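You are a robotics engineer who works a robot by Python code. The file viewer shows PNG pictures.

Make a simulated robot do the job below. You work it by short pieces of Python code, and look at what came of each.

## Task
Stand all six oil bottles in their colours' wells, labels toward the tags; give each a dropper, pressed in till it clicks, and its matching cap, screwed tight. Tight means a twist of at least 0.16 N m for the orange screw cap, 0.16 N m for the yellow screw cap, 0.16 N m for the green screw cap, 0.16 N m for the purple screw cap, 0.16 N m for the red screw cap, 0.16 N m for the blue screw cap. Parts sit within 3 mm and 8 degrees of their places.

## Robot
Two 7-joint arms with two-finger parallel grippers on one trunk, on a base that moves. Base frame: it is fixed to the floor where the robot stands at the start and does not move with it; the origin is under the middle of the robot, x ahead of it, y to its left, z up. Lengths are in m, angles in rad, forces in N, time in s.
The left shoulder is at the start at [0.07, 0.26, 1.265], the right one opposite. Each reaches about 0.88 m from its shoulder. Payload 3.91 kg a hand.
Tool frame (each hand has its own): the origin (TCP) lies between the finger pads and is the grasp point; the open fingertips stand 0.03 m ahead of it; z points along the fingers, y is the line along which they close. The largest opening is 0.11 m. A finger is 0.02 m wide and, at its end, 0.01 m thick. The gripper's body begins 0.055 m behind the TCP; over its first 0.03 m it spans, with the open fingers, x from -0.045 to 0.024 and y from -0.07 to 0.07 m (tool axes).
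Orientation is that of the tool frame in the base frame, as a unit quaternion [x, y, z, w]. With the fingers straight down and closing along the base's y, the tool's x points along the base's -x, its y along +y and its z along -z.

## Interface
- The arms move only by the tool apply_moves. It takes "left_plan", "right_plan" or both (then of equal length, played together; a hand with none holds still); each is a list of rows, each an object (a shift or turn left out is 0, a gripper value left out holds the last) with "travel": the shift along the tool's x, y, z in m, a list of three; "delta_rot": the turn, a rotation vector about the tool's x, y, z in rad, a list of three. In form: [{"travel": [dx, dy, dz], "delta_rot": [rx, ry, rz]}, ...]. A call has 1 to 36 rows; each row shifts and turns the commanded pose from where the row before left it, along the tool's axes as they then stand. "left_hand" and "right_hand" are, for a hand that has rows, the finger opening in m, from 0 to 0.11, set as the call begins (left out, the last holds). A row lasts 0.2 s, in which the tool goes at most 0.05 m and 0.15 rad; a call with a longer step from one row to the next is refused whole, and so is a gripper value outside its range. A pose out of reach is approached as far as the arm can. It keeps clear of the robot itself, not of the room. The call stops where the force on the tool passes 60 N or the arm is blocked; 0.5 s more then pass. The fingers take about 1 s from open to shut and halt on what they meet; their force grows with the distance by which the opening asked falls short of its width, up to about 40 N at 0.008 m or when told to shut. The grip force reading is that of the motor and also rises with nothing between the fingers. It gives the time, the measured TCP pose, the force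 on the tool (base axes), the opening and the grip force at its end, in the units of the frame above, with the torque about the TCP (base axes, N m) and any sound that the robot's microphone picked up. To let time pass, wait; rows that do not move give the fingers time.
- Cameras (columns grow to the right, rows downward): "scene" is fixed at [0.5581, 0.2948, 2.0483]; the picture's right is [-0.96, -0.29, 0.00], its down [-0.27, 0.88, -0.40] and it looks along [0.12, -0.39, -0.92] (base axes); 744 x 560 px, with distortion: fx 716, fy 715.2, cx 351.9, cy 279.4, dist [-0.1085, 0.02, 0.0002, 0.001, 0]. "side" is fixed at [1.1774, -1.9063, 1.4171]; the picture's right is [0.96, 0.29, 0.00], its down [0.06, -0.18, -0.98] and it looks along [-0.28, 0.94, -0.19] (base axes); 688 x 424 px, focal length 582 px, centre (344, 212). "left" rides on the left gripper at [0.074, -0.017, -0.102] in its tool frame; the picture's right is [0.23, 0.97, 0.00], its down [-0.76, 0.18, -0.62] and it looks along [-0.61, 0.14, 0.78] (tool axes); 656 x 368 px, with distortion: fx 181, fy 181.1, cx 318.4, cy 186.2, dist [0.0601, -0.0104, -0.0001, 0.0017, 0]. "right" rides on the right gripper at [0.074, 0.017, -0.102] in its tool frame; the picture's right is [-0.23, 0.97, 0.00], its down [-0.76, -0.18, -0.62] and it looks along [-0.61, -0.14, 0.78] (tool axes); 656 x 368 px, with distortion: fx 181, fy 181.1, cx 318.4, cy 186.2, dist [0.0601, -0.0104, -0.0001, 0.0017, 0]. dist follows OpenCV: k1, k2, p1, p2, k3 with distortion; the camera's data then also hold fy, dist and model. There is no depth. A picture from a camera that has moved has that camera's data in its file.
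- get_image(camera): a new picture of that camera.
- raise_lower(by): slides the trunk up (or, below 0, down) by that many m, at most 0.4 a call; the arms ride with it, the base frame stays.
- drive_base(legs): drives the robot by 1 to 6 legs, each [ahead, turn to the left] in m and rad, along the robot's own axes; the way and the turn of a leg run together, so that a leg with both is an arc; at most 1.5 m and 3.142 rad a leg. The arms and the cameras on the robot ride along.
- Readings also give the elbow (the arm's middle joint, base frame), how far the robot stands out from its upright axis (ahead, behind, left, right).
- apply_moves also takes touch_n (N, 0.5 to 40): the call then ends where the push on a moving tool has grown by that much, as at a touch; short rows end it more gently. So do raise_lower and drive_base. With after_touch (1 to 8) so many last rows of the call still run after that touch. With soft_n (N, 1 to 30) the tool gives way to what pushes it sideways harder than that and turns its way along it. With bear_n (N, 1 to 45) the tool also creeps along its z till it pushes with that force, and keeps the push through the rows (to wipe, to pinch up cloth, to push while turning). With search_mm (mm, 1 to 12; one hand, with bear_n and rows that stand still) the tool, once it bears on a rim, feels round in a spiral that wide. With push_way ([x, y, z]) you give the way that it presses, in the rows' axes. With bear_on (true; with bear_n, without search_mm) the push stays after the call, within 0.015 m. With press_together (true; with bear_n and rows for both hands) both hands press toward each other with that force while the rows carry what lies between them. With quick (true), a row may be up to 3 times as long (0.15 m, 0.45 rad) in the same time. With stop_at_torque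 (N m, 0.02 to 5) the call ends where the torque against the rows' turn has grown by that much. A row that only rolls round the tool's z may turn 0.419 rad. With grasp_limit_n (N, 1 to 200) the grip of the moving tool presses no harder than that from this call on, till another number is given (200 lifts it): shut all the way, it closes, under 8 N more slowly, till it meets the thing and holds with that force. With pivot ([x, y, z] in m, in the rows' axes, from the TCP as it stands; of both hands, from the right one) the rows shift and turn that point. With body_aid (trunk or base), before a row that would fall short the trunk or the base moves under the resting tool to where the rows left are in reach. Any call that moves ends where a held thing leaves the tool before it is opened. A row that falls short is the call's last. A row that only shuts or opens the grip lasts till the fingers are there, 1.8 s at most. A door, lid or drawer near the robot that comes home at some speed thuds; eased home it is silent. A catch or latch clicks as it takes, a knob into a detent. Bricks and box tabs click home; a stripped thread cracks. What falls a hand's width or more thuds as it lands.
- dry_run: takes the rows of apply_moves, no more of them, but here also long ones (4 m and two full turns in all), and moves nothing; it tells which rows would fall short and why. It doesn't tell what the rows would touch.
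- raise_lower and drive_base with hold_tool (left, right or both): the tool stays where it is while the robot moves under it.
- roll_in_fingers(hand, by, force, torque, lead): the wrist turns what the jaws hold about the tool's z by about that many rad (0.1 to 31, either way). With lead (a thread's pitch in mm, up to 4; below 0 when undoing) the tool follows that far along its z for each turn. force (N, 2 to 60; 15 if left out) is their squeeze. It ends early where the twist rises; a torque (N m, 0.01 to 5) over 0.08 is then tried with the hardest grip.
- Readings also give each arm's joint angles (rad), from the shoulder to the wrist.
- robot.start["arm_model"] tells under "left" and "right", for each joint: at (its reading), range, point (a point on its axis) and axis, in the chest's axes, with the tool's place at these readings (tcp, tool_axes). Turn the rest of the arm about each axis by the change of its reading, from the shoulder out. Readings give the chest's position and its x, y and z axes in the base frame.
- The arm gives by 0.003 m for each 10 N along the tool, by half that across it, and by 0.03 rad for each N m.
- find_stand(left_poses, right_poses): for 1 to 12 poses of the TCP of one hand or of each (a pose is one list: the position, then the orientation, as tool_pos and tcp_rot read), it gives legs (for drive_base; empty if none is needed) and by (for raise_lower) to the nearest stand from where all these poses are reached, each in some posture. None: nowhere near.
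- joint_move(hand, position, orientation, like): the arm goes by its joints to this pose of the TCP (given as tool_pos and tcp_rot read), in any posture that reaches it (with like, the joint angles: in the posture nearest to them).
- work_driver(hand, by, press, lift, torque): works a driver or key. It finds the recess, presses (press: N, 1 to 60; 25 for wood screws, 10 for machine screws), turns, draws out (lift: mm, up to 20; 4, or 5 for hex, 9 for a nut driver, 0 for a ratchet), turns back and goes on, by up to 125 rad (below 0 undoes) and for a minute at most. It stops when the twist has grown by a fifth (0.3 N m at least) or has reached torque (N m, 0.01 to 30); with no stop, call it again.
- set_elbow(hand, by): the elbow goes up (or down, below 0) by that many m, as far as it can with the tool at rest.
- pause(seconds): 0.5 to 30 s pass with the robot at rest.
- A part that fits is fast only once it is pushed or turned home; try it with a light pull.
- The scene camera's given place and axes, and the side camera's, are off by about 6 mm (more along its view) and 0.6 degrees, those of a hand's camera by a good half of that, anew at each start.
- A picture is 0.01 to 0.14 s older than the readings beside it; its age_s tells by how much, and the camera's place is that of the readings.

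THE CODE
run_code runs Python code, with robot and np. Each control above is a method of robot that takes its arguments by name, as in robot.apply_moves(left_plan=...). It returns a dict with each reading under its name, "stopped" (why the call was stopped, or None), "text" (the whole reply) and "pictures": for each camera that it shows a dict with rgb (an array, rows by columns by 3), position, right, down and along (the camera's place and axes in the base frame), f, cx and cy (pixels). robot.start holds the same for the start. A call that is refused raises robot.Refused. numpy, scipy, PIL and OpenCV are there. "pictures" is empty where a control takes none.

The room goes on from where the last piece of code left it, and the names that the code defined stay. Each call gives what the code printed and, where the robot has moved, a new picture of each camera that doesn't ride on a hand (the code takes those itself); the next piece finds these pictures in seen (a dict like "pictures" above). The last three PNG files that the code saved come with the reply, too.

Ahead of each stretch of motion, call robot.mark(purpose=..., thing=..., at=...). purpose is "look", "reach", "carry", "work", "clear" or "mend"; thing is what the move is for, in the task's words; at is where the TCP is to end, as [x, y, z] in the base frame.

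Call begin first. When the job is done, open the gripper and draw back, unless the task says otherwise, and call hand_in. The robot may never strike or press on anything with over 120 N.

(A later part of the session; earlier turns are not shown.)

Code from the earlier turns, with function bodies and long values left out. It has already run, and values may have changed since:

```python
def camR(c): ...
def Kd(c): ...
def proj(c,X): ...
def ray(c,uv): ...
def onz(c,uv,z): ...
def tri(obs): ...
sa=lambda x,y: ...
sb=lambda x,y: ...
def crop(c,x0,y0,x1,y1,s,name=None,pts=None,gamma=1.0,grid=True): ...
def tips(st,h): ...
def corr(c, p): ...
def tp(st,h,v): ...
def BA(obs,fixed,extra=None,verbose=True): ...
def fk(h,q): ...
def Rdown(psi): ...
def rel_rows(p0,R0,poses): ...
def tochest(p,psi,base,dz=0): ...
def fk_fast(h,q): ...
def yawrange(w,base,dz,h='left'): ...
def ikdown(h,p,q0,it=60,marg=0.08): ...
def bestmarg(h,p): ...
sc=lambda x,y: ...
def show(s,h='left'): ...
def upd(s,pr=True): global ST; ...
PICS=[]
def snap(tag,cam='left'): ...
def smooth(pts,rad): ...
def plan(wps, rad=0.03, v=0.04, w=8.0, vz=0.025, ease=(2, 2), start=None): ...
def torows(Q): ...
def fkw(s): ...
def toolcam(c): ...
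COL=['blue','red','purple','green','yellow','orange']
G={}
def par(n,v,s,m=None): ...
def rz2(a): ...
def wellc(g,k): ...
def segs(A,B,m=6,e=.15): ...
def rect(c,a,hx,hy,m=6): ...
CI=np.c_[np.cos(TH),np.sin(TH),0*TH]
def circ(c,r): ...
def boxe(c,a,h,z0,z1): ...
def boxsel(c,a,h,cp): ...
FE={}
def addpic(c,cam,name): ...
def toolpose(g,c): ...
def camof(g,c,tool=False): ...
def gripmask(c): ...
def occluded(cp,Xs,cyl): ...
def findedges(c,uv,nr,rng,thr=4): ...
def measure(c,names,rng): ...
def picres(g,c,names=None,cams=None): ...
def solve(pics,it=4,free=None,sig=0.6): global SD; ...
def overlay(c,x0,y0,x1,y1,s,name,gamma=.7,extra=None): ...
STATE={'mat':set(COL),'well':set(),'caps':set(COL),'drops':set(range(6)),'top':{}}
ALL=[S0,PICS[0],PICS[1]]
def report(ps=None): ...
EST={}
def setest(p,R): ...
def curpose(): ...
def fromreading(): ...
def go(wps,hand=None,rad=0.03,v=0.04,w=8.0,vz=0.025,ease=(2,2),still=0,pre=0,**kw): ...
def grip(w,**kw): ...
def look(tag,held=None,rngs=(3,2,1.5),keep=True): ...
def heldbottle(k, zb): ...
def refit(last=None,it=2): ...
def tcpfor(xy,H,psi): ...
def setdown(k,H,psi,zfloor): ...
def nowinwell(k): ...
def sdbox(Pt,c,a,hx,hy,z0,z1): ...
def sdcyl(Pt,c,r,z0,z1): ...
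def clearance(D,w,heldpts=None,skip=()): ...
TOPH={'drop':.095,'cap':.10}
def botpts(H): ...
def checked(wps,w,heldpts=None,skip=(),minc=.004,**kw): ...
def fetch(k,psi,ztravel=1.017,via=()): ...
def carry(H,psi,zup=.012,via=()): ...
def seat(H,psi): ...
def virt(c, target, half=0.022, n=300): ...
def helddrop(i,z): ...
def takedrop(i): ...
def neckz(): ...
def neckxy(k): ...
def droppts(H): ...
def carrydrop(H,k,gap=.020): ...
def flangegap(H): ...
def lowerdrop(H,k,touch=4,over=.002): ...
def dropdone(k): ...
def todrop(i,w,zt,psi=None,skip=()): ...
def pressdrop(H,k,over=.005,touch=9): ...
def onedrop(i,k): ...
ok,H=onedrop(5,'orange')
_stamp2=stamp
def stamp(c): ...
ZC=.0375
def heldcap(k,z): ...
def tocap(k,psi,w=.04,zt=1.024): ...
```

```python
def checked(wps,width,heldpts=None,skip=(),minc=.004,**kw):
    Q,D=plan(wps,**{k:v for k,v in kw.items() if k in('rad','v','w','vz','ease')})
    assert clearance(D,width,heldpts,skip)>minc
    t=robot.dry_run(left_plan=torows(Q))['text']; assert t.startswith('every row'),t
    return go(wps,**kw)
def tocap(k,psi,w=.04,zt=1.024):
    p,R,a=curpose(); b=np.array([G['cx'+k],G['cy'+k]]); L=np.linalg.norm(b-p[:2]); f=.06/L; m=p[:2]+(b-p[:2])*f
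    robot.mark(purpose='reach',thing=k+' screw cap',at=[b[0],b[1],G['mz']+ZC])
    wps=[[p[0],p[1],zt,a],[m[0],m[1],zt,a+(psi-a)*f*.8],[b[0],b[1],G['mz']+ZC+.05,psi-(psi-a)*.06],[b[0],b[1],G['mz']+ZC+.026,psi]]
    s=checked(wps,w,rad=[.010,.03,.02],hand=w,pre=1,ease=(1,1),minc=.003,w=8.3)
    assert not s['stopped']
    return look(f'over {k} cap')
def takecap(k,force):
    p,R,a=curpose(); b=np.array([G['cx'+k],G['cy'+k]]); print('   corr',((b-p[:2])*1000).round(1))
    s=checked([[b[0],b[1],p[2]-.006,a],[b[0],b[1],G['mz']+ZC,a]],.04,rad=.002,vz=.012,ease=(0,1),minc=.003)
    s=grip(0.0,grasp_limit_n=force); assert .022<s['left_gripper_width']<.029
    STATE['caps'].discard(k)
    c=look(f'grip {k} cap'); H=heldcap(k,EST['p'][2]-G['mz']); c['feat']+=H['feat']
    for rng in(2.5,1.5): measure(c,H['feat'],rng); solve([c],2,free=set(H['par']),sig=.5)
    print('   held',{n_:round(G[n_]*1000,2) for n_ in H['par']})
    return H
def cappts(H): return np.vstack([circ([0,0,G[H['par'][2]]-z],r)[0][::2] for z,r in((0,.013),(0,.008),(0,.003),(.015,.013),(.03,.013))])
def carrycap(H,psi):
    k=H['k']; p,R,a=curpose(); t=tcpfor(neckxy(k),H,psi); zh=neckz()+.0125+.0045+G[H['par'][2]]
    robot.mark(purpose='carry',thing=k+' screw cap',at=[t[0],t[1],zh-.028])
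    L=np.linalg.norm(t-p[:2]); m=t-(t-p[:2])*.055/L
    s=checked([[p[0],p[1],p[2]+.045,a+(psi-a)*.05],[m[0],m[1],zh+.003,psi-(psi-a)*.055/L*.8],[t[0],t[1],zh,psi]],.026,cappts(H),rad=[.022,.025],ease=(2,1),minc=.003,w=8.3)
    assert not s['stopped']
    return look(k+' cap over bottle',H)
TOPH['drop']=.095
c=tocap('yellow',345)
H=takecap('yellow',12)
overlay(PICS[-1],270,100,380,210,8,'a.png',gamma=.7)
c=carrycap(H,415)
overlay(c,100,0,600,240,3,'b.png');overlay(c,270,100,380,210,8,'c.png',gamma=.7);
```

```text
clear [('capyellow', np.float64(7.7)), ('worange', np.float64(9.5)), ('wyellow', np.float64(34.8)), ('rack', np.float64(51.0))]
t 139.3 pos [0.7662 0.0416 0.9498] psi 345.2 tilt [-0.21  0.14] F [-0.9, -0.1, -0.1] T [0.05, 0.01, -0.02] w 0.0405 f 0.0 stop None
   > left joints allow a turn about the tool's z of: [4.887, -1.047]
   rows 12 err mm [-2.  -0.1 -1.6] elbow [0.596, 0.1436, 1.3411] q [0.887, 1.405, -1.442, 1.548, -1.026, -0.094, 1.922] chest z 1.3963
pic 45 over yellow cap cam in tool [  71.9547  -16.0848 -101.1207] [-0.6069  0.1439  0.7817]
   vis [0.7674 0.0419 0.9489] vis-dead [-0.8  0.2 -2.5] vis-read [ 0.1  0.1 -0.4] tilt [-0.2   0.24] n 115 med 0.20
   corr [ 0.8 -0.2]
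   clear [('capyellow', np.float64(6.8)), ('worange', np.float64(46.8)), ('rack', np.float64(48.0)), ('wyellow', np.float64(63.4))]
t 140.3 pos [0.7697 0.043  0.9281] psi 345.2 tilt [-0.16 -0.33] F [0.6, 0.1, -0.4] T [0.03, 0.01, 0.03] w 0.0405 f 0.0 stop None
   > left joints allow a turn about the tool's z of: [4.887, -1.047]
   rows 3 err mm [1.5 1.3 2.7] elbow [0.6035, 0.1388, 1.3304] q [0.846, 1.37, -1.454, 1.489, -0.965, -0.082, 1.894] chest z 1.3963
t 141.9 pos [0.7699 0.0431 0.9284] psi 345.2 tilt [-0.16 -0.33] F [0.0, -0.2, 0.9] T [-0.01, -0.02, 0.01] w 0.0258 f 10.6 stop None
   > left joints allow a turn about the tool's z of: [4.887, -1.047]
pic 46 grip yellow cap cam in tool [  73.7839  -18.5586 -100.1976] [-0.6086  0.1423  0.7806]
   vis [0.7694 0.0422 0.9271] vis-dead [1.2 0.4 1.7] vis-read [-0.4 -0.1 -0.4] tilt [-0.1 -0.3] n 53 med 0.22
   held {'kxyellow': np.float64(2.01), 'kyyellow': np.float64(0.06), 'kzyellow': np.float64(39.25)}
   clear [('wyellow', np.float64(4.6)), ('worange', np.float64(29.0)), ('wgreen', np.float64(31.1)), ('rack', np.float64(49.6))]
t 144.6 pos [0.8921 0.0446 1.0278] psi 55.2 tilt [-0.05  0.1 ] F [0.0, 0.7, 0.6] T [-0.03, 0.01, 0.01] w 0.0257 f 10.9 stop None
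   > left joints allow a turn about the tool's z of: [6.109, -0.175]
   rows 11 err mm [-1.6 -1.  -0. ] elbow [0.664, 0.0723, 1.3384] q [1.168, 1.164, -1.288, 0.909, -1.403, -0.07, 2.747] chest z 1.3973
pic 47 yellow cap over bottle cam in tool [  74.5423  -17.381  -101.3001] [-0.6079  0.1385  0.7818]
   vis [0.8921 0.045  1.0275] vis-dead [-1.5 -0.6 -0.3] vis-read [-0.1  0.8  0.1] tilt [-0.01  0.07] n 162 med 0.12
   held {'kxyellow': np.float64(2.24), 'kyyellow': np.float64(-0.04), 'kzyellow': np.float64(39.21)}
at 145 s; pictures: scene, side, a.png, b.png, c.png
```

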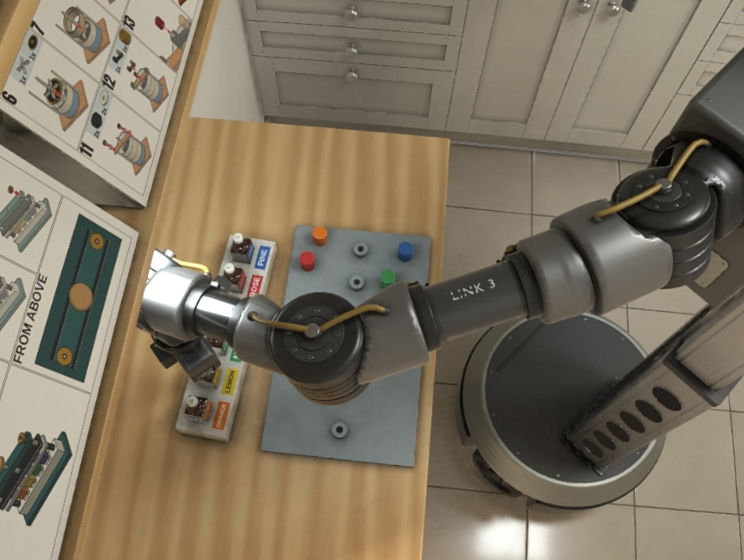

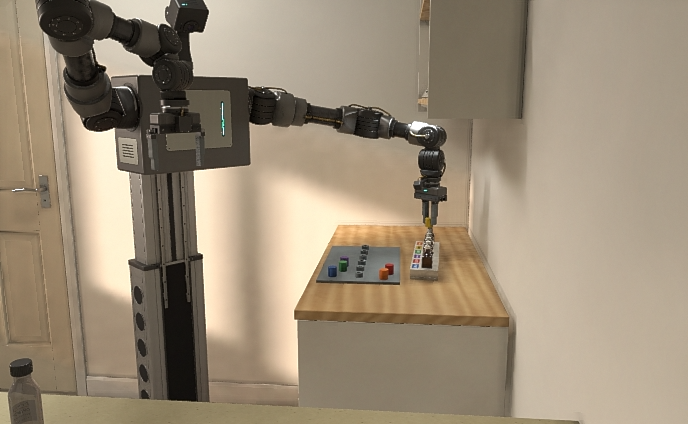

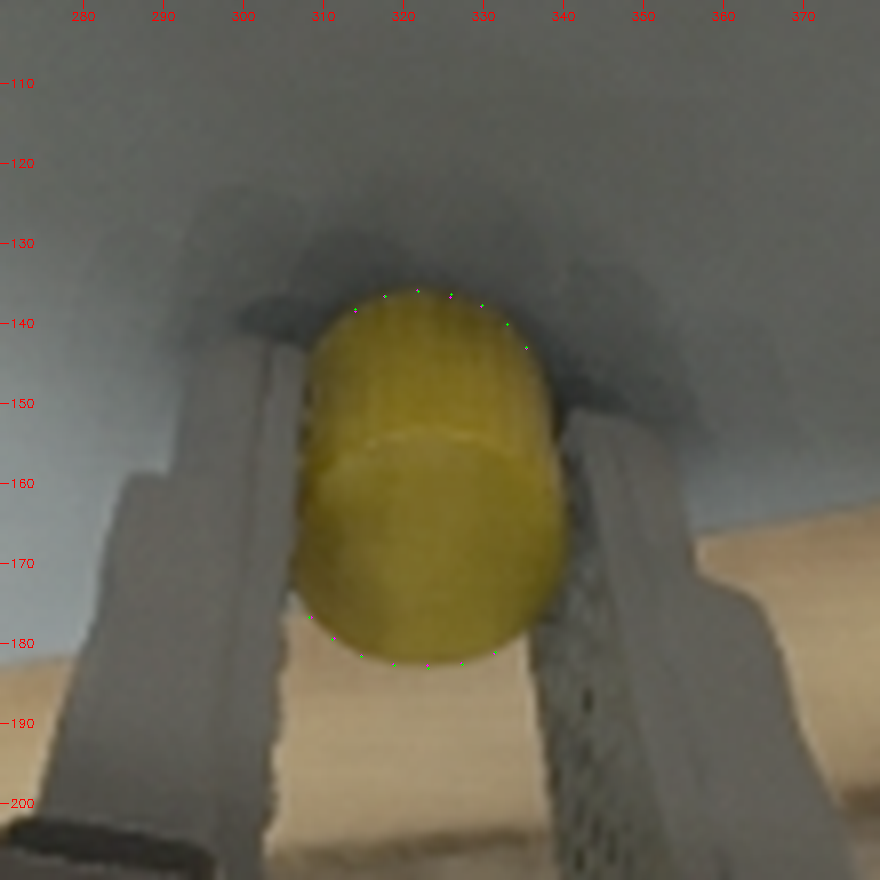

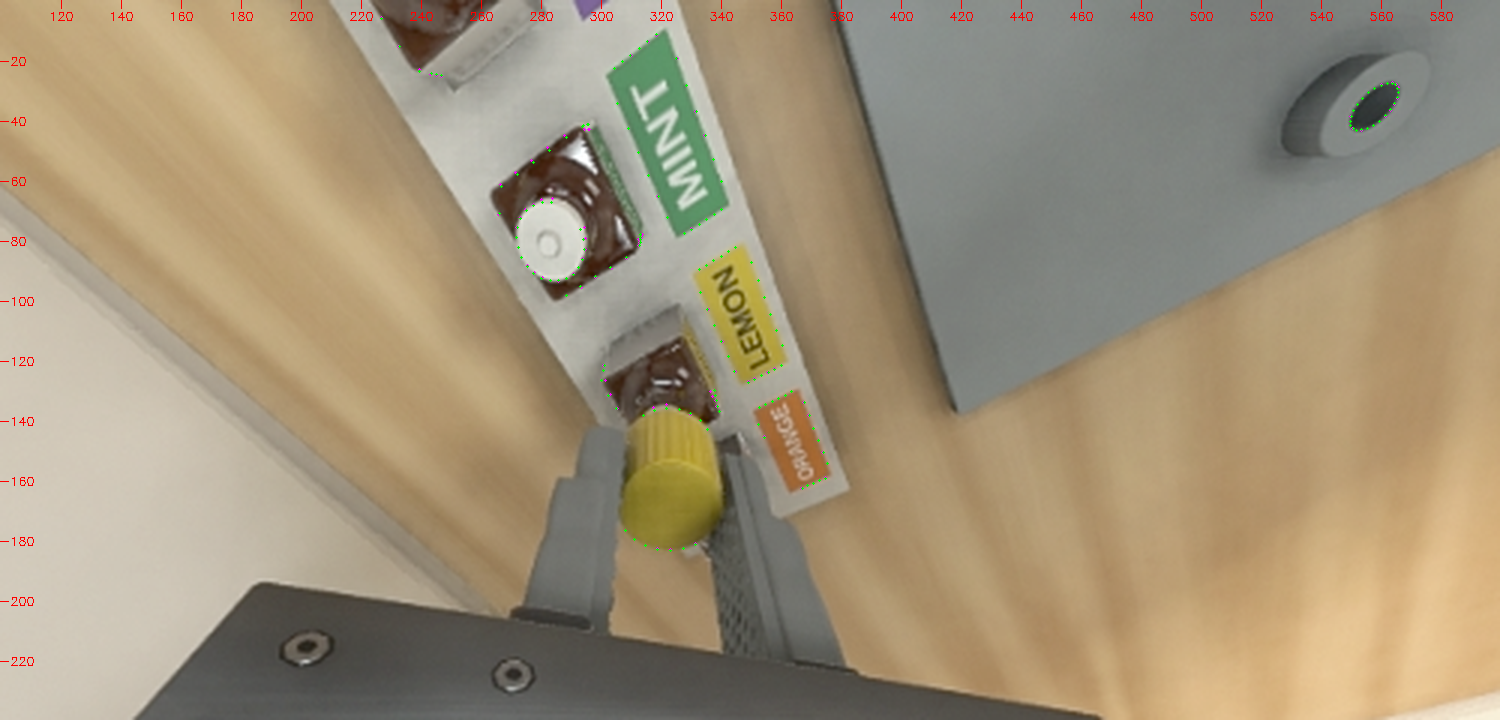

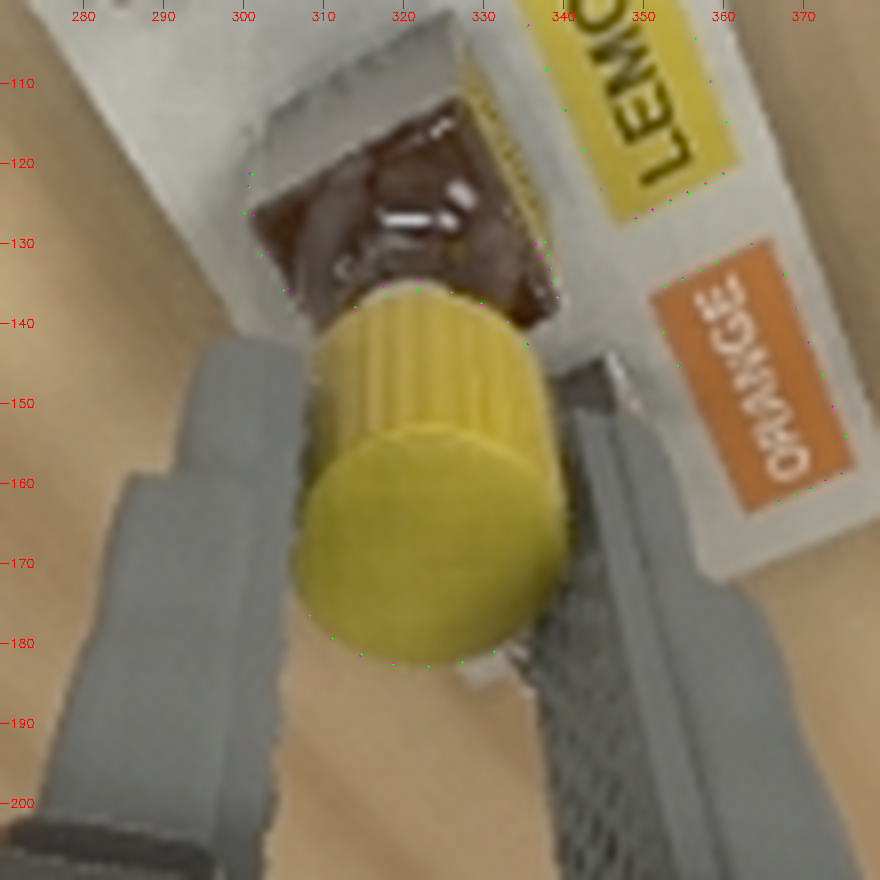

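```python
def rimdepth(H): return neckz()-(EST['p'][2]-G[H['par'][2]])
def setcap(H,depth=.018,touch=3):
    k=H['k']; p,R,a=curpose(); t=tcpfor(neckxy(k),H,a); z0=neckz()+G[H['par'][2]]; print('   corr',((t-p[:2])*1000).round(1))
    s=go([[t[0],t[1],z0+.013,a],[t[0],t[1],z0-depth,a]],rad=.001,v=.005,vz=.005,ease=(0,1),touch_n=touch)
    c=look(k+' cap set on',H); print('   rim below the mouth mm %.1f'%(rimdepth(H)*1000),'off',((EST['p'][:2]-tcpfor(neckxy(k),H,a))*1000).round(1))
    return s,c
s,c=setcap(H)
overlay(c,270,100,380,210,8,'c.png',gamma=.7);
```

```text
corr [1.6 0.9]
t 146.6 pos [0.8936 0.0469 1.0024] psi 54.9 tilt [0.15 0.21] F [1.0, -0.2, 0.4] T [-0.01, 0.0, -0.01] w 0.026 f 10.5 stop stopped in row 7 (left hand): the force on the tool changed by as much as was asked; the commanded pose now lies on the row's line, as far along as the tool got
   > left joints allow a turn about the tool's z of: [6.109, -0.349]
   > stopped in row 7 (left hand): the force on the tool changed by as much as was asked; the commanded pose now lies on the row's line, as far along as the tool got
   rows 8 err mm [-0.1  1.   9.6] elbow [0.6668, 0.0618, 1.3247] q [1.121, 1.131, -1.293, 0.846, -1.347, -0.054, 2.712] chest z 1.3972
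pic 48 yellow cap set on cam in tool [  75.4122  -18.1696 -101.9368] [-0.6038  0.1436  0.784 ]
   vis [0.8934 0.0462 1.0026] vis-dead [-0.2 -0.7  0.2] vis-read [-0.1  0.3  0.4] tilt [0.04 0.09] n 155 med 0.13
   held {'kxyellow': np.float64(2.26), 'kyyellow': np.float64(-0.01), 'kzyellow': np.float64(39.22)}
   rim below the mouth mm 8.1 off [-0.4  0.3]
at 147 s; pictures: scene, side, c.png
```

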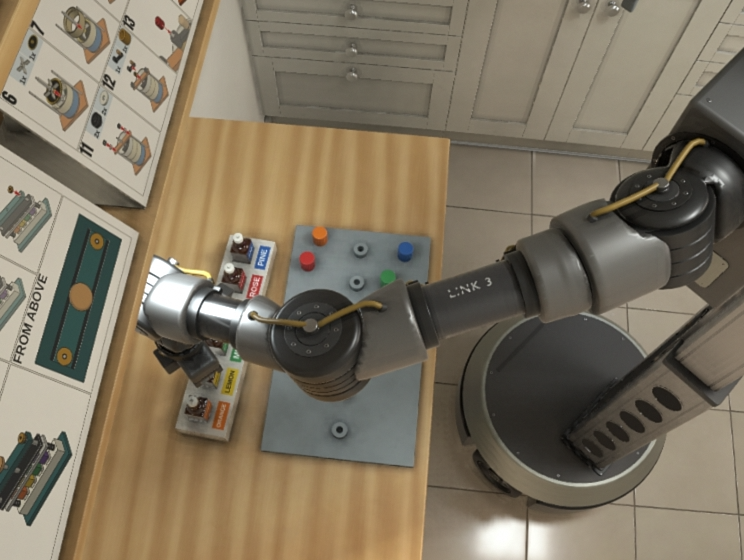

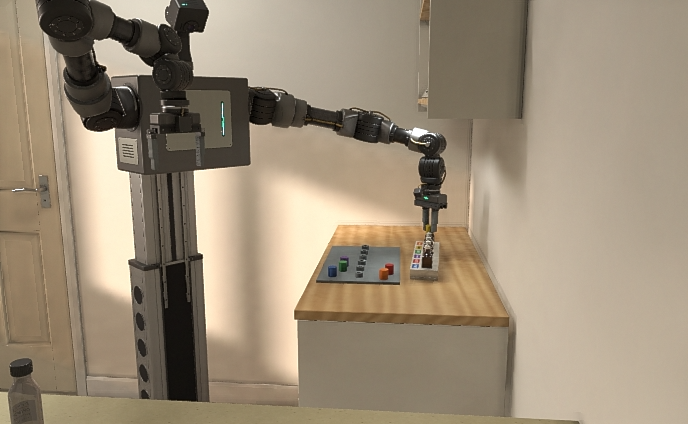

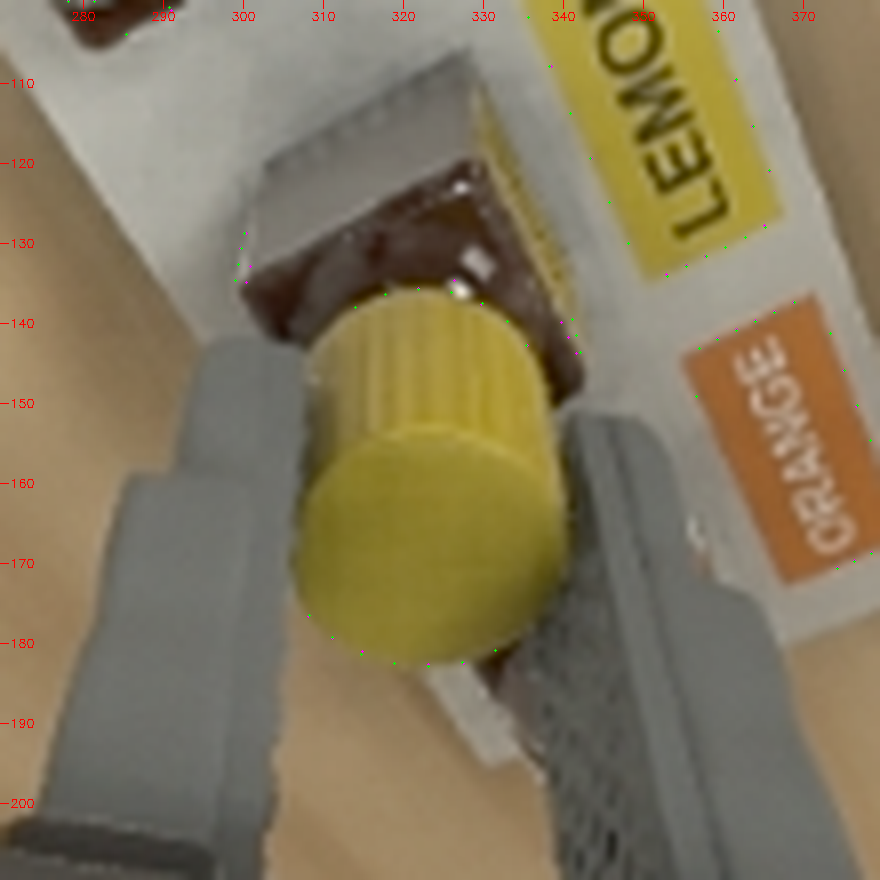

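```python
def turn(H,steps,still=0,**kw):
    rows=[{'delta_rot':[0,0,float(a)]} for a in steps]+[{}]*still
    a0=curpose()[2]
    s=upd(robot.apply_moves(left_plan=rows,pivot=[G[H['par'][0]],G[H['par'][1]],0],**kw)); fromreading()
    print('   turned %.1f deg'%(a0-curpose()[2]),'q',s['left_joint angles'],'rim %.1f'%(rimdepth(H)*1000))
    return s
w=wellc(G,'yellow'); robot.mark(purpose='work',thing='yellow screw cap',at=[w[0],w[1],1.0])
try:
    s=turn(H,[.15]+[.25]*21+[.15],bear_n=3,stop_at_torque=.1)
except robot.Refused as e:
    print('refused',e)
    s=turn(H,[.149]*36,bear_n=3,stop_at_torque=.1)
print(s['text'])
c=look('yellow cap turned',H); print('rim %.1f'%(rimdepth(H)*1000))
overlay(c,100,0,600,240,3,'b.png');overlay(c,270,100,380,210,8,'c.png',gamma=.7);
```

```text
t 151.6 pos [0.8908 0.0473 1.0013] psi 96.7 tilt [ 0.25 -0.07] F [0.4, 1.0, 2.9] T [0.08, 0.01, 0.02] w 0.0256 f 10.6 stop None
   > left joints allow a turn about the tool's z of: [0.524, -5.934]
   turned 318.1 deg q [1.543, 1.129, -2.183, 1.026, -0.997, 0.302, -2.532] rim 9.5
time: 151.6
left_tool_pos: [0.8908, 0.0473, 1.0013]
left_tcp_rot: [0.747, -0.664, 0.002, -0.001]
left_force: [0.4, 1.0, 2.9]
left_torque: [0.08, 0.01, 0.02]
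left_gripper_width: 0.0256
left_finger_force: 10.6
left_joint angles: [1.543, 1.129, -2.183, 1.026, -0.997, 0.302, -2.532]
left_elbow: [0.6789, 0.0586, 1.376]
right_tool_pos: [0.3781, -0.6638, 1.2839]
right_tcp_rot: [0.247, 0.969, 0.001, 0.001]
right_force: [-0.3, -0.3, 0.0]
right_torque: [0.02, 0.01, 0.01]
right_gripper_width: 0.11
right_finger_force: 0.1
right_joint angles: [2.229, 0.536, -1.724, 2.517, -1.204, 0.475, -2.686]
right_elbow: [0.2676, -0.8753, 1.6031]
left joints allow a turn about the tool's z of: [0.524, -5.934]
trunk travel left (down, up): [-0.908, 0.032]
robot x, y, heading: [0.1707, -0.3376, -0.495]
stands out: [0.531, 0.284, 0.735, 0.498]
chest position: [0.1701, -0.3389, 1.3984]
chest axes: [[0.8781, -0.4786, 0.0001], [0.4786, 0.8781, 0.0002], [-0.0002, -0.0001, 1.0]]
pic 49 yellow cap turned cam in tool [  76.3603  -18.9108 -100.0955] [-0.6088  0.142   0.7805]
   vis [0.8919 0.0462 1.    ] vis-dead [ 1.1 -1.1 -1.3] vis-read [ 0.  -0.1 -0.4] tilt [ 0.24 -0.03] n 171 med 0.14
   held {'kxyellow': np.float64(2.14), 'kyyellow': np.float64(0.04), 'kzyellow': np.float64(39.21)}
rim 10.7
at 152 s; pictures: scene, side, b.png, c.png
```

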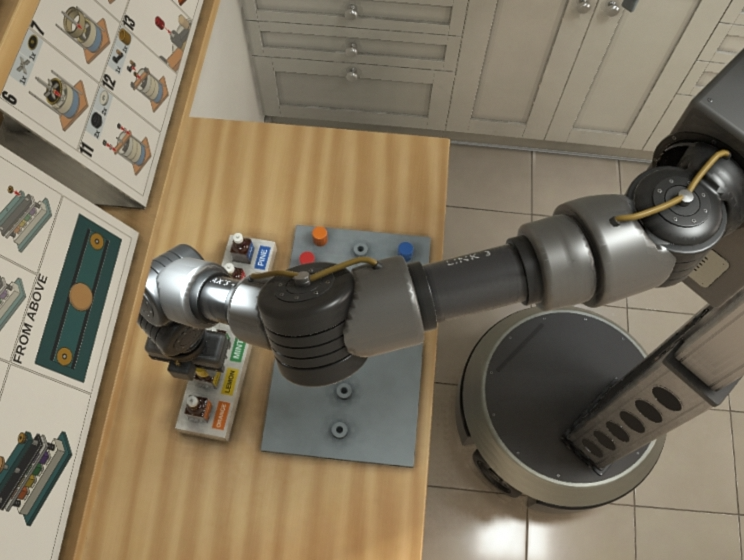

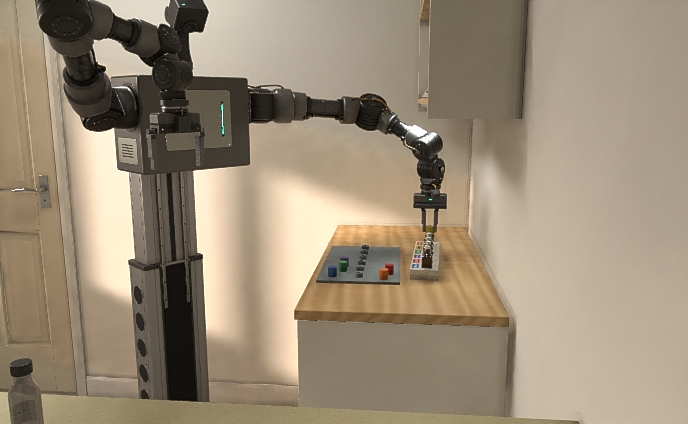

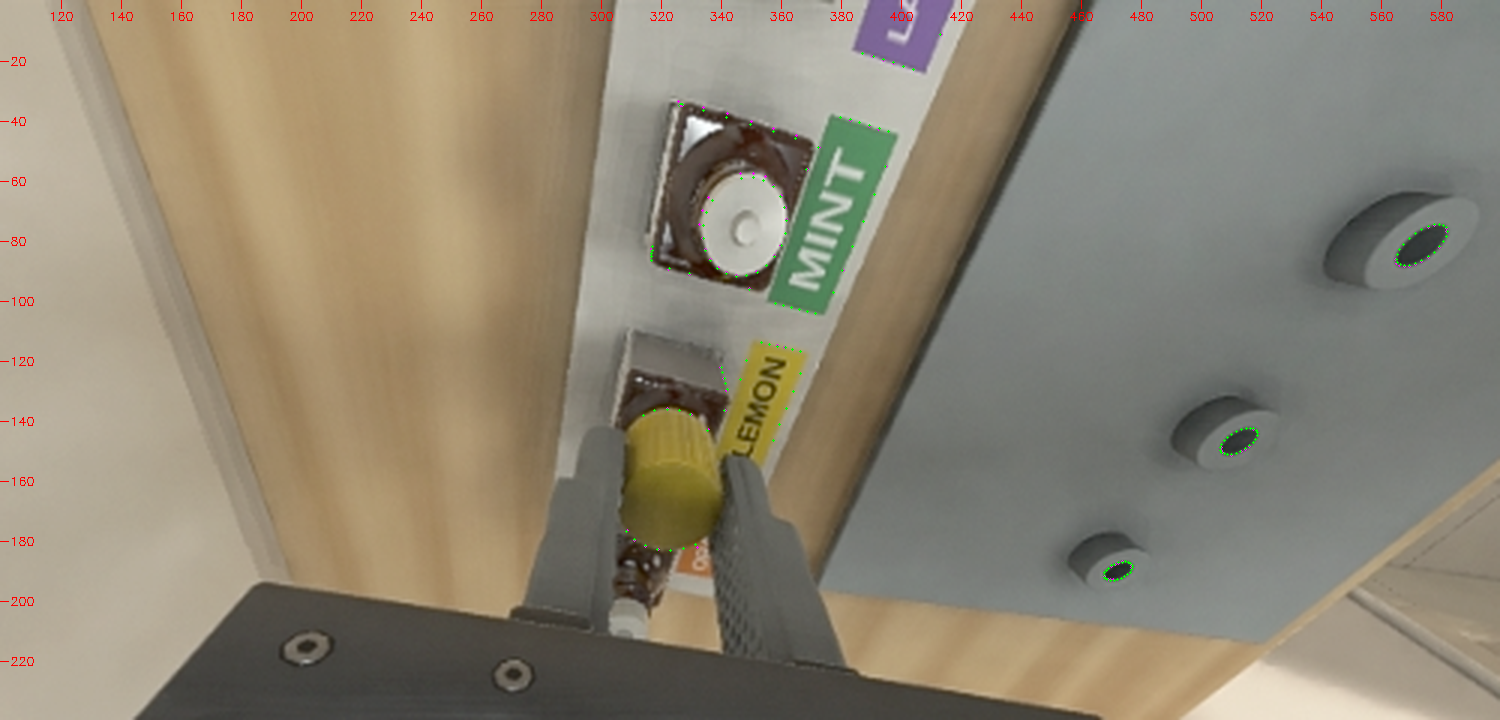

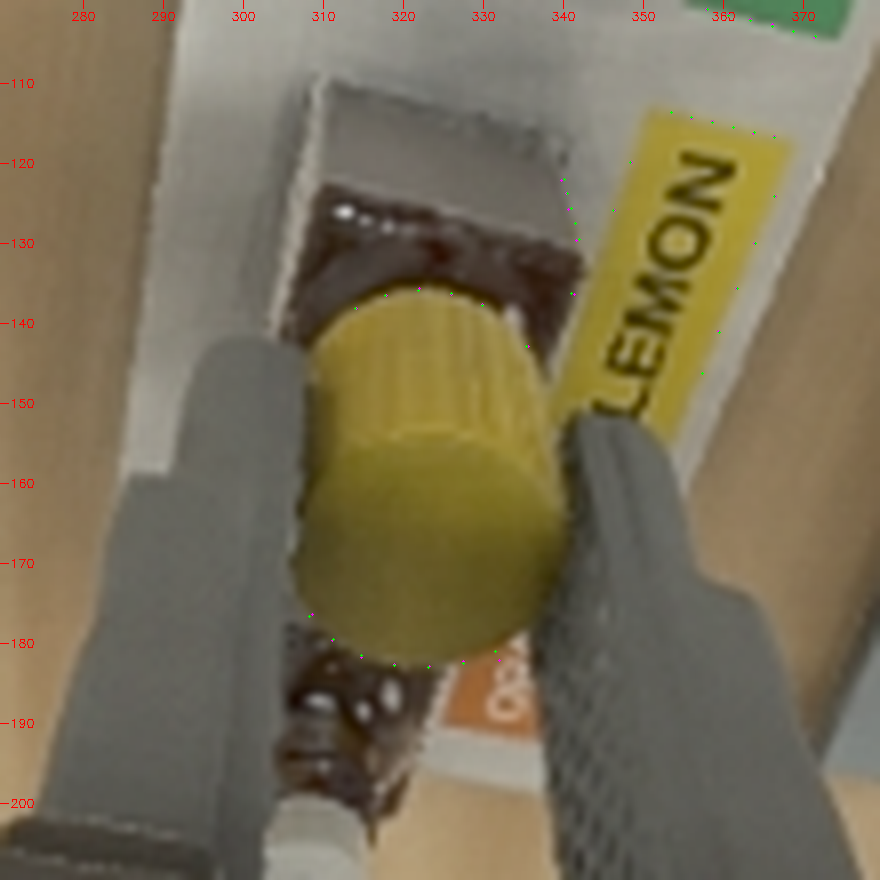

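```python
def rewind(H,deg,force,lift=0.):
    n=int(np.ceil((np.radians(deg)-.14)/.41)); st_=(np.radians(deg)-.14)/n
    rows=[{},{'travel':[G[H['par'][0]],G[H['par'][1]],-lift],'delta_rot':[0,0,-.14]}]+[{'delta_rot':[0,0,-st_]}]*n
    zr=EST['p'][2]-G[H['par'][2]]
    s=upd(robot.apply_moves(left_plan=rows,left_hand=.034)); fromreading(); assert not s['stopped']
    s=grip(0.0,grasp_limit_n=force); fromreading()
    k=H['k']; c=look(k+' cap regripped'); k2=k+'_%d'%len(PICS); H2=heldcap(k2,EST['p'][2]-zr); H2['k']=k
    c['feat']+=H2['feat']
    for rng in(2.5,1.5): measure(c,H2['feat'],rng); solve([c],2,free=set(H2['par']),sig=.5)
    print('   held',{n_:round(G[n_]*1000,2) for n_ in H2['par']},'q',s['left_joint angles'])
    return H2
ALL.pop()   # the bottle may shift in its well from here on
_look=look
def look(tag,held=None,rngs=(3,2,1.5),keep=False): return _look(tag,held,rngs,keep)
H=rewind(H,245,12)
s=turn(H,[.15]+[.22]*19,bear_n=3,stop_at_torque=.08)
c=look('yellow cap turned',H); print('rim %.1f'%(rimdepth(H)*1000))
overlay(c,100,0,600,240,3,'b.png');overlay(c,270,100,380,210,8,'c.png',gamma=.7);
```

```text
t 154.9 pos [0.8915 0.0443 1.0001] psi 342.3 tilt [0.26 0.19] F [-0.1, 0.2, 0.0] T [-0.01, -0.02, 0.02] w 0.0339 f 0.0 stop None
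   > left joints allow a turn about the tool's z of: [4.887, -1.571]
t 156.2 pos [0.8913 0.0444 0.9998] psi 342.3 tilt [0.13 0.1 ] F [0.2, -0.1, 0.0] T [0.02, 0.03, 0.02] w 0.0257 f 11.5 stop None
   > left joints allow a turn about the tool's z of: [4.887, -1.571]
pic 50 yellow cap regripped cam in tool [  72.5142  -18.0583 -100.6626] [-0.6058  0.1409  0.783 ]
   vis [0.8923 0.0442 0.9987] vis-dead [ 1.  -0.2 -1.1] vis-read [ 0.5  0.6 -0.3] tilt [0.06 0.1 ] n 318 med 0.15
   held {'kxyellow_51': np.float64(-0.6), 'kyyellow_51': np.float64(-0.01), 'kzyellow_51': np.float64(37.86)} q [1.138, 1.136, -1.347, 0.871, -1.325, -0.028, 1.471]
t 160.6 pos [0.8915 0.0434 0.9968] psi 93.6 tilt [-0.01  0.16] F [-0.9, 1.3, 1.0] T [-0.03, 0.01, 0.07] w 0.0257 f 11.2 stop None
   > left joints allow a turn about the tool's z of: [0.524, -5.934]
   turned 248.6 deg q [1.494, 1.126, -2.096, 1.004, -1.038, 0.274, -2.618] rim 12.6
pic 51 yellow cap turned cam in tool [  74.6626  -19.3865 -101.7097] [-0.6068  0.1412  0.7823]
   vis [0.8926 0.0434 0.9961] vis-dead [ 1.1  0.  -0.7] vis-read [-0.2  0.3 -0.5] tilt [0.01 0.11] n 172 med 0.13
   held {'kxyellow_51': np.float64(-0.79), 'kyyellow_51': np.float64(0.06), 'kzyellow_51': np.float64(37.84)}
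rim 13.3
at 161 s; pictures: scene, side, b.png, c.png
```

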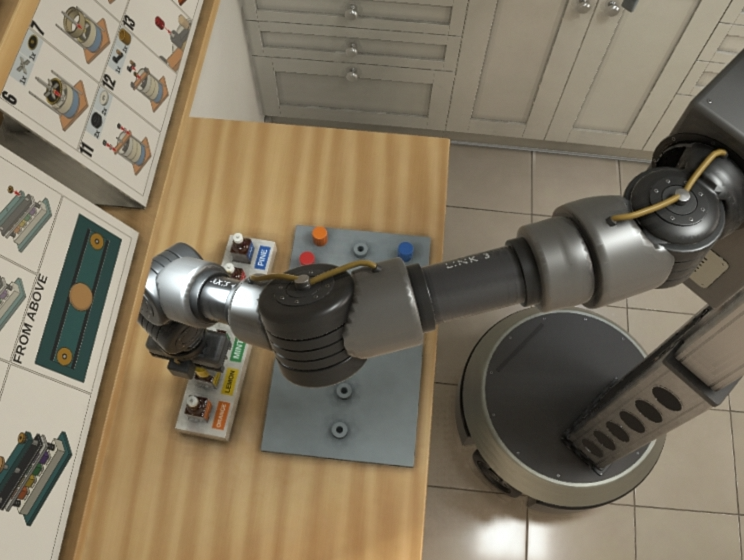

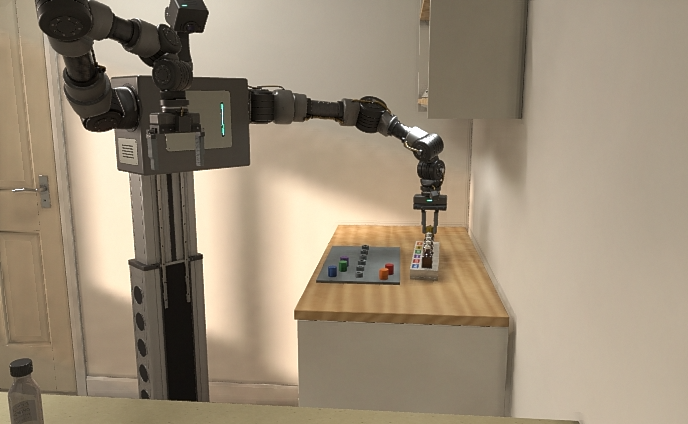

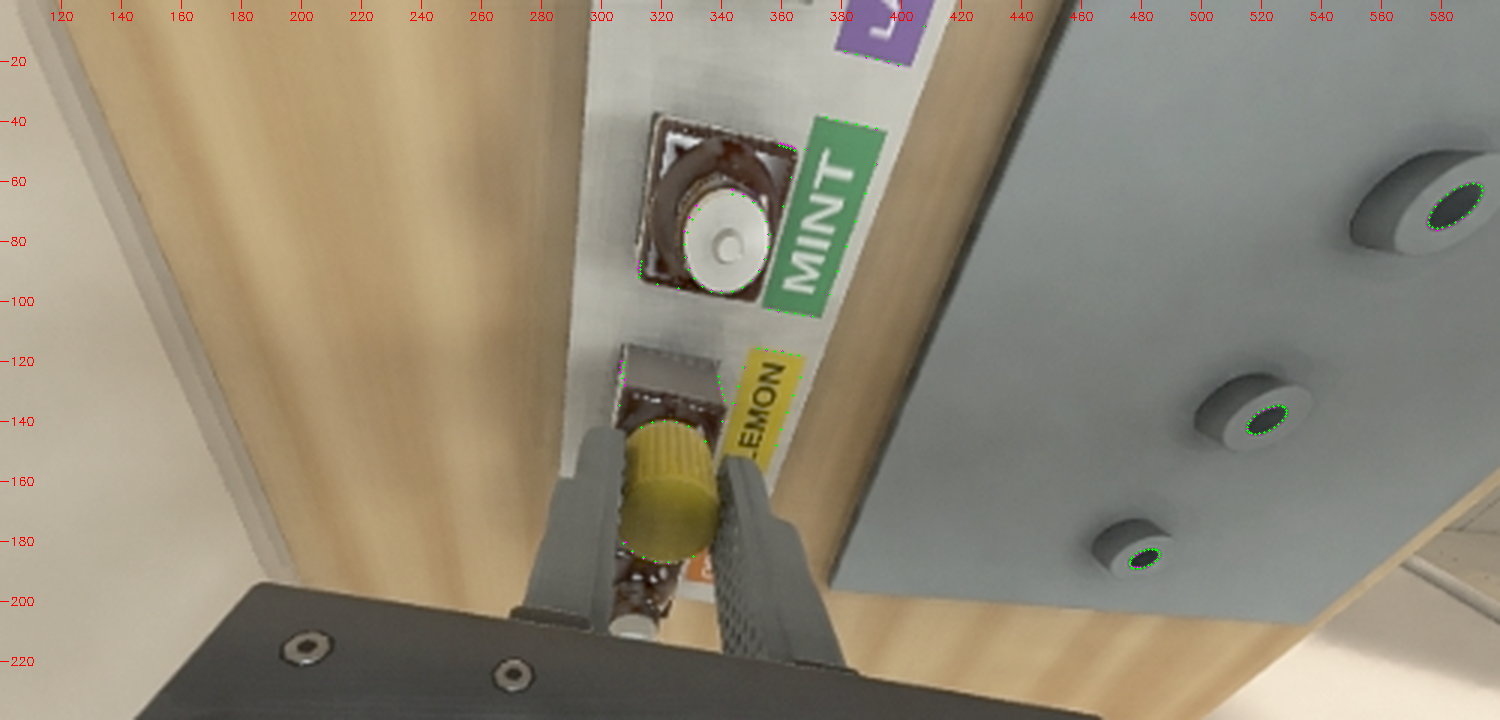

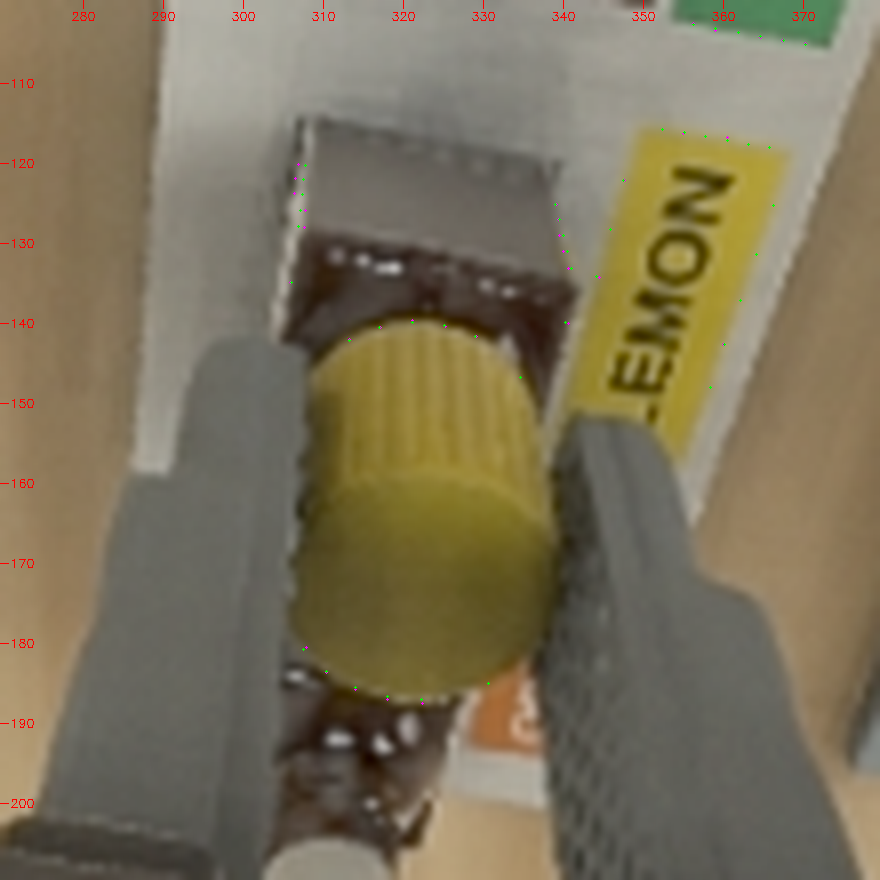

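```python
s=turn(H,[.06]*6,still=2,stop_at_torque=.16)
print([l_ for l_ in s['text'].split('\n') if 'left_' in l_ or 'mean' in l_])
c=look('yellow cap turned',H); print('rim %.1f'%(rimdepth(H)*1000))
overlay(c,270,100,380,210,8,'c.png',gamma=.7);
```

```text
t 162.3 pos [0.8912 0.0433 0.9966] psi 73.4 tilt [-0.05  0.25] F [-0.4, 2.4, 3.5] T [0.07, 0.06, 0.02] w 0.0257 f 11.1 stop None
   > left joints allow a turn about the tool's z of: [0.175, -6.283]
   turned 20.1 deg q [1.527, 1.119, -2.168, 1.018, -1.002, 0.298, -2.941] rim 12.8
['left_tool_pos: [0.8912, 0.0433, 0.9966]', 'left_tcp_rot: [-0.598, 0.802, 0.002, 0.001]', 'left_force: [-0.4, 2.4, 3.5]', 'left_mean force: [-0.2, 1.67, 2.65]', 'left_torque: [0.07, 0.06, 0.02]', 'left_gripper_width: 0.0257', 'left_finger_force: 11.1', 'left_joint angles: [1.527, 1.119, -2.168, 1.018, -1.002, 0.298, -2.941]', 'left_elbow: [0.6772, 0.0552, 1.3695]', 'right_mean force: [-0.01, -0.3, 0.07]']
pic 52 yellow cap turned cam in tool [  74.319   -20.0628 -101.5381] [-0.6065  0.1397  0.7826]
   vis [0.8924 0.0435 0.9959] vis-dead [ 1.2  0.2 -0.7] vis-read [-0.3  0.8 -0.5] tilt [0.02 0.18] n 160 med 0.14
   held {'kxyellow_51': np.float64(-0.84), 'kyyellow_51': np.float64(0.12), 'kzyellow_51': np.float64(37.82)}
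rim 13.5
at 162 s; pictures: scene, side, c.png
```

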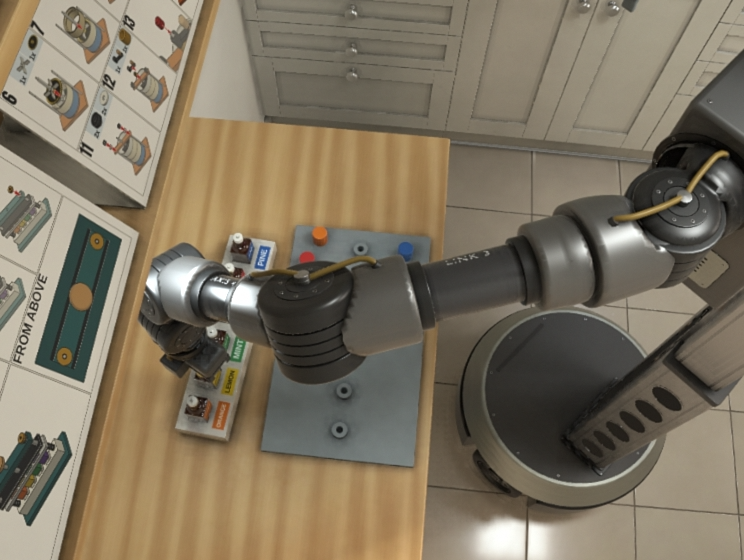

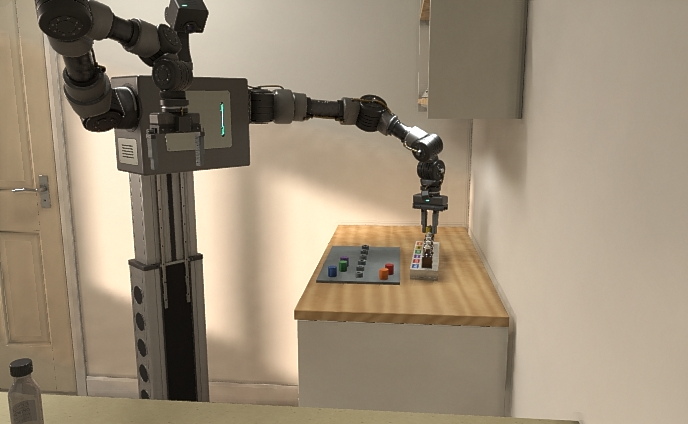

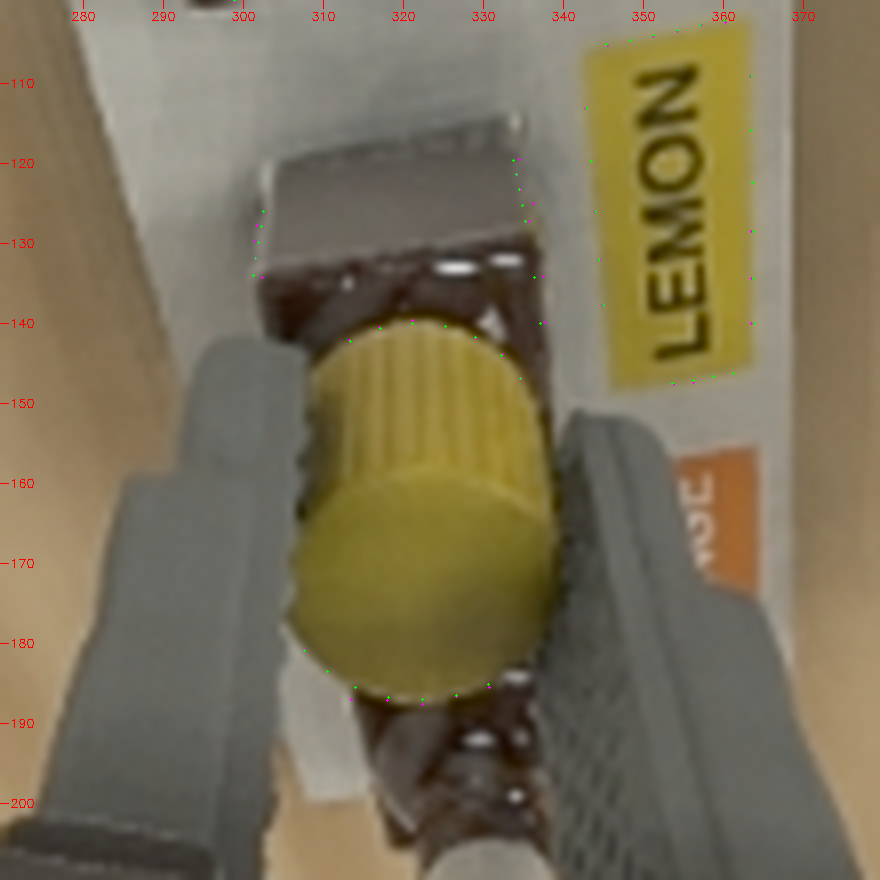

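```python
H=rewind(H,315,12,lift=.001)
s=turn(H,[.15]+[.2]*25,bear_n=3,stop_at_torque=.08)
c=look('yellow cap turned',H); print('rim %.1f'%(rimdepth(H)*1000))
overlay(c,100,0,600,240,3,'b.png');overlay(c,270,100,380,210,8,'c.png',gamma=.7);
```

```text
t 166.7 pos [0.8913 0.0438 0.9973] psi 28.5 tilt [ 0.36 -0.03] F [-0.4, -0.6, 0.1] T [0.01, 0.0, -0.03] w 0.0335 f 0.1 stop None
   > left joints allow a turn about the tool's z of: [5.585, -0.873]
t 167.6 pos [0.8932 0.0443 0.9972] psi 28.5 tilt [ 0.36 -0.03] F [0.8, 0.5, 0.8] T [0.01, -0.02, 0.02] w 0.0254 f 10.5 stop None
   > left joints allow a turn about the tool's z of: [5.585, -0.873]
pic 53 yellow cap regripped cam in tool [  73.1446  -18.4967 -100.9283] [-0.6059  0.1427  0.7826]
   vis [0.8927 0.0444 0.9966] vis-dead [-0.5  0.1 -0.6] vis-read [-1.2  0.6 -0. ] tilt [ 0.28 -0.02] n 178 med 0.09
   held {'kxyellow_54': np.float64(-0.15), 'kyyellow_54': np.float64(0.14), 'kzyellow_54': np.float64(38.51)} q [1.0, 1.103, -1.047, 0.799, -1.395, -0.178, 2.18]
t 170.5 pos [0.8931 0.0447 0.9952] psi 271.3 tilt [ 0.   -0.16] F [-0.5, 0.6, 0.3] T [0.0, 0.0, -0.11] w 0.0254 f 11.4 stop stopped in row 12 (left hand): the torque grew by the amount asked; the commanded pose is now the measured one
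   > left joints allow a turn about the tool's z of: [3.665, -2.967]
   > stopped in row 12 (left hand): the torque grew by the amount asked; the commanded pose is now the measured one
   turned 117.1 deg q [1.136, 1.126, -1.372, 0.848, -1.302, -0.003, 0.227] rim 14.9
pic 54 yellow cap turned cam in tool [  72.607   -16.6581 -102.1052] [-0.6077  0.1413  0.7814]
   vis [0.8928 0.0442 0.9949] vis-dead [-0.3 -0.5 -0.3] vis-read [-0.4  0.2 -0.4] tilt [-0.04 -0.2 ] n 197 med 0.17
   held {'kxyellow_54': np.float64(-0.21), 'kyyellow_54': np.float64(0.05), 'kzyellow_54': np.float64(38.48)}
rim 15.2
at 170 s; pictures: scene, side, b.png, c.png
```

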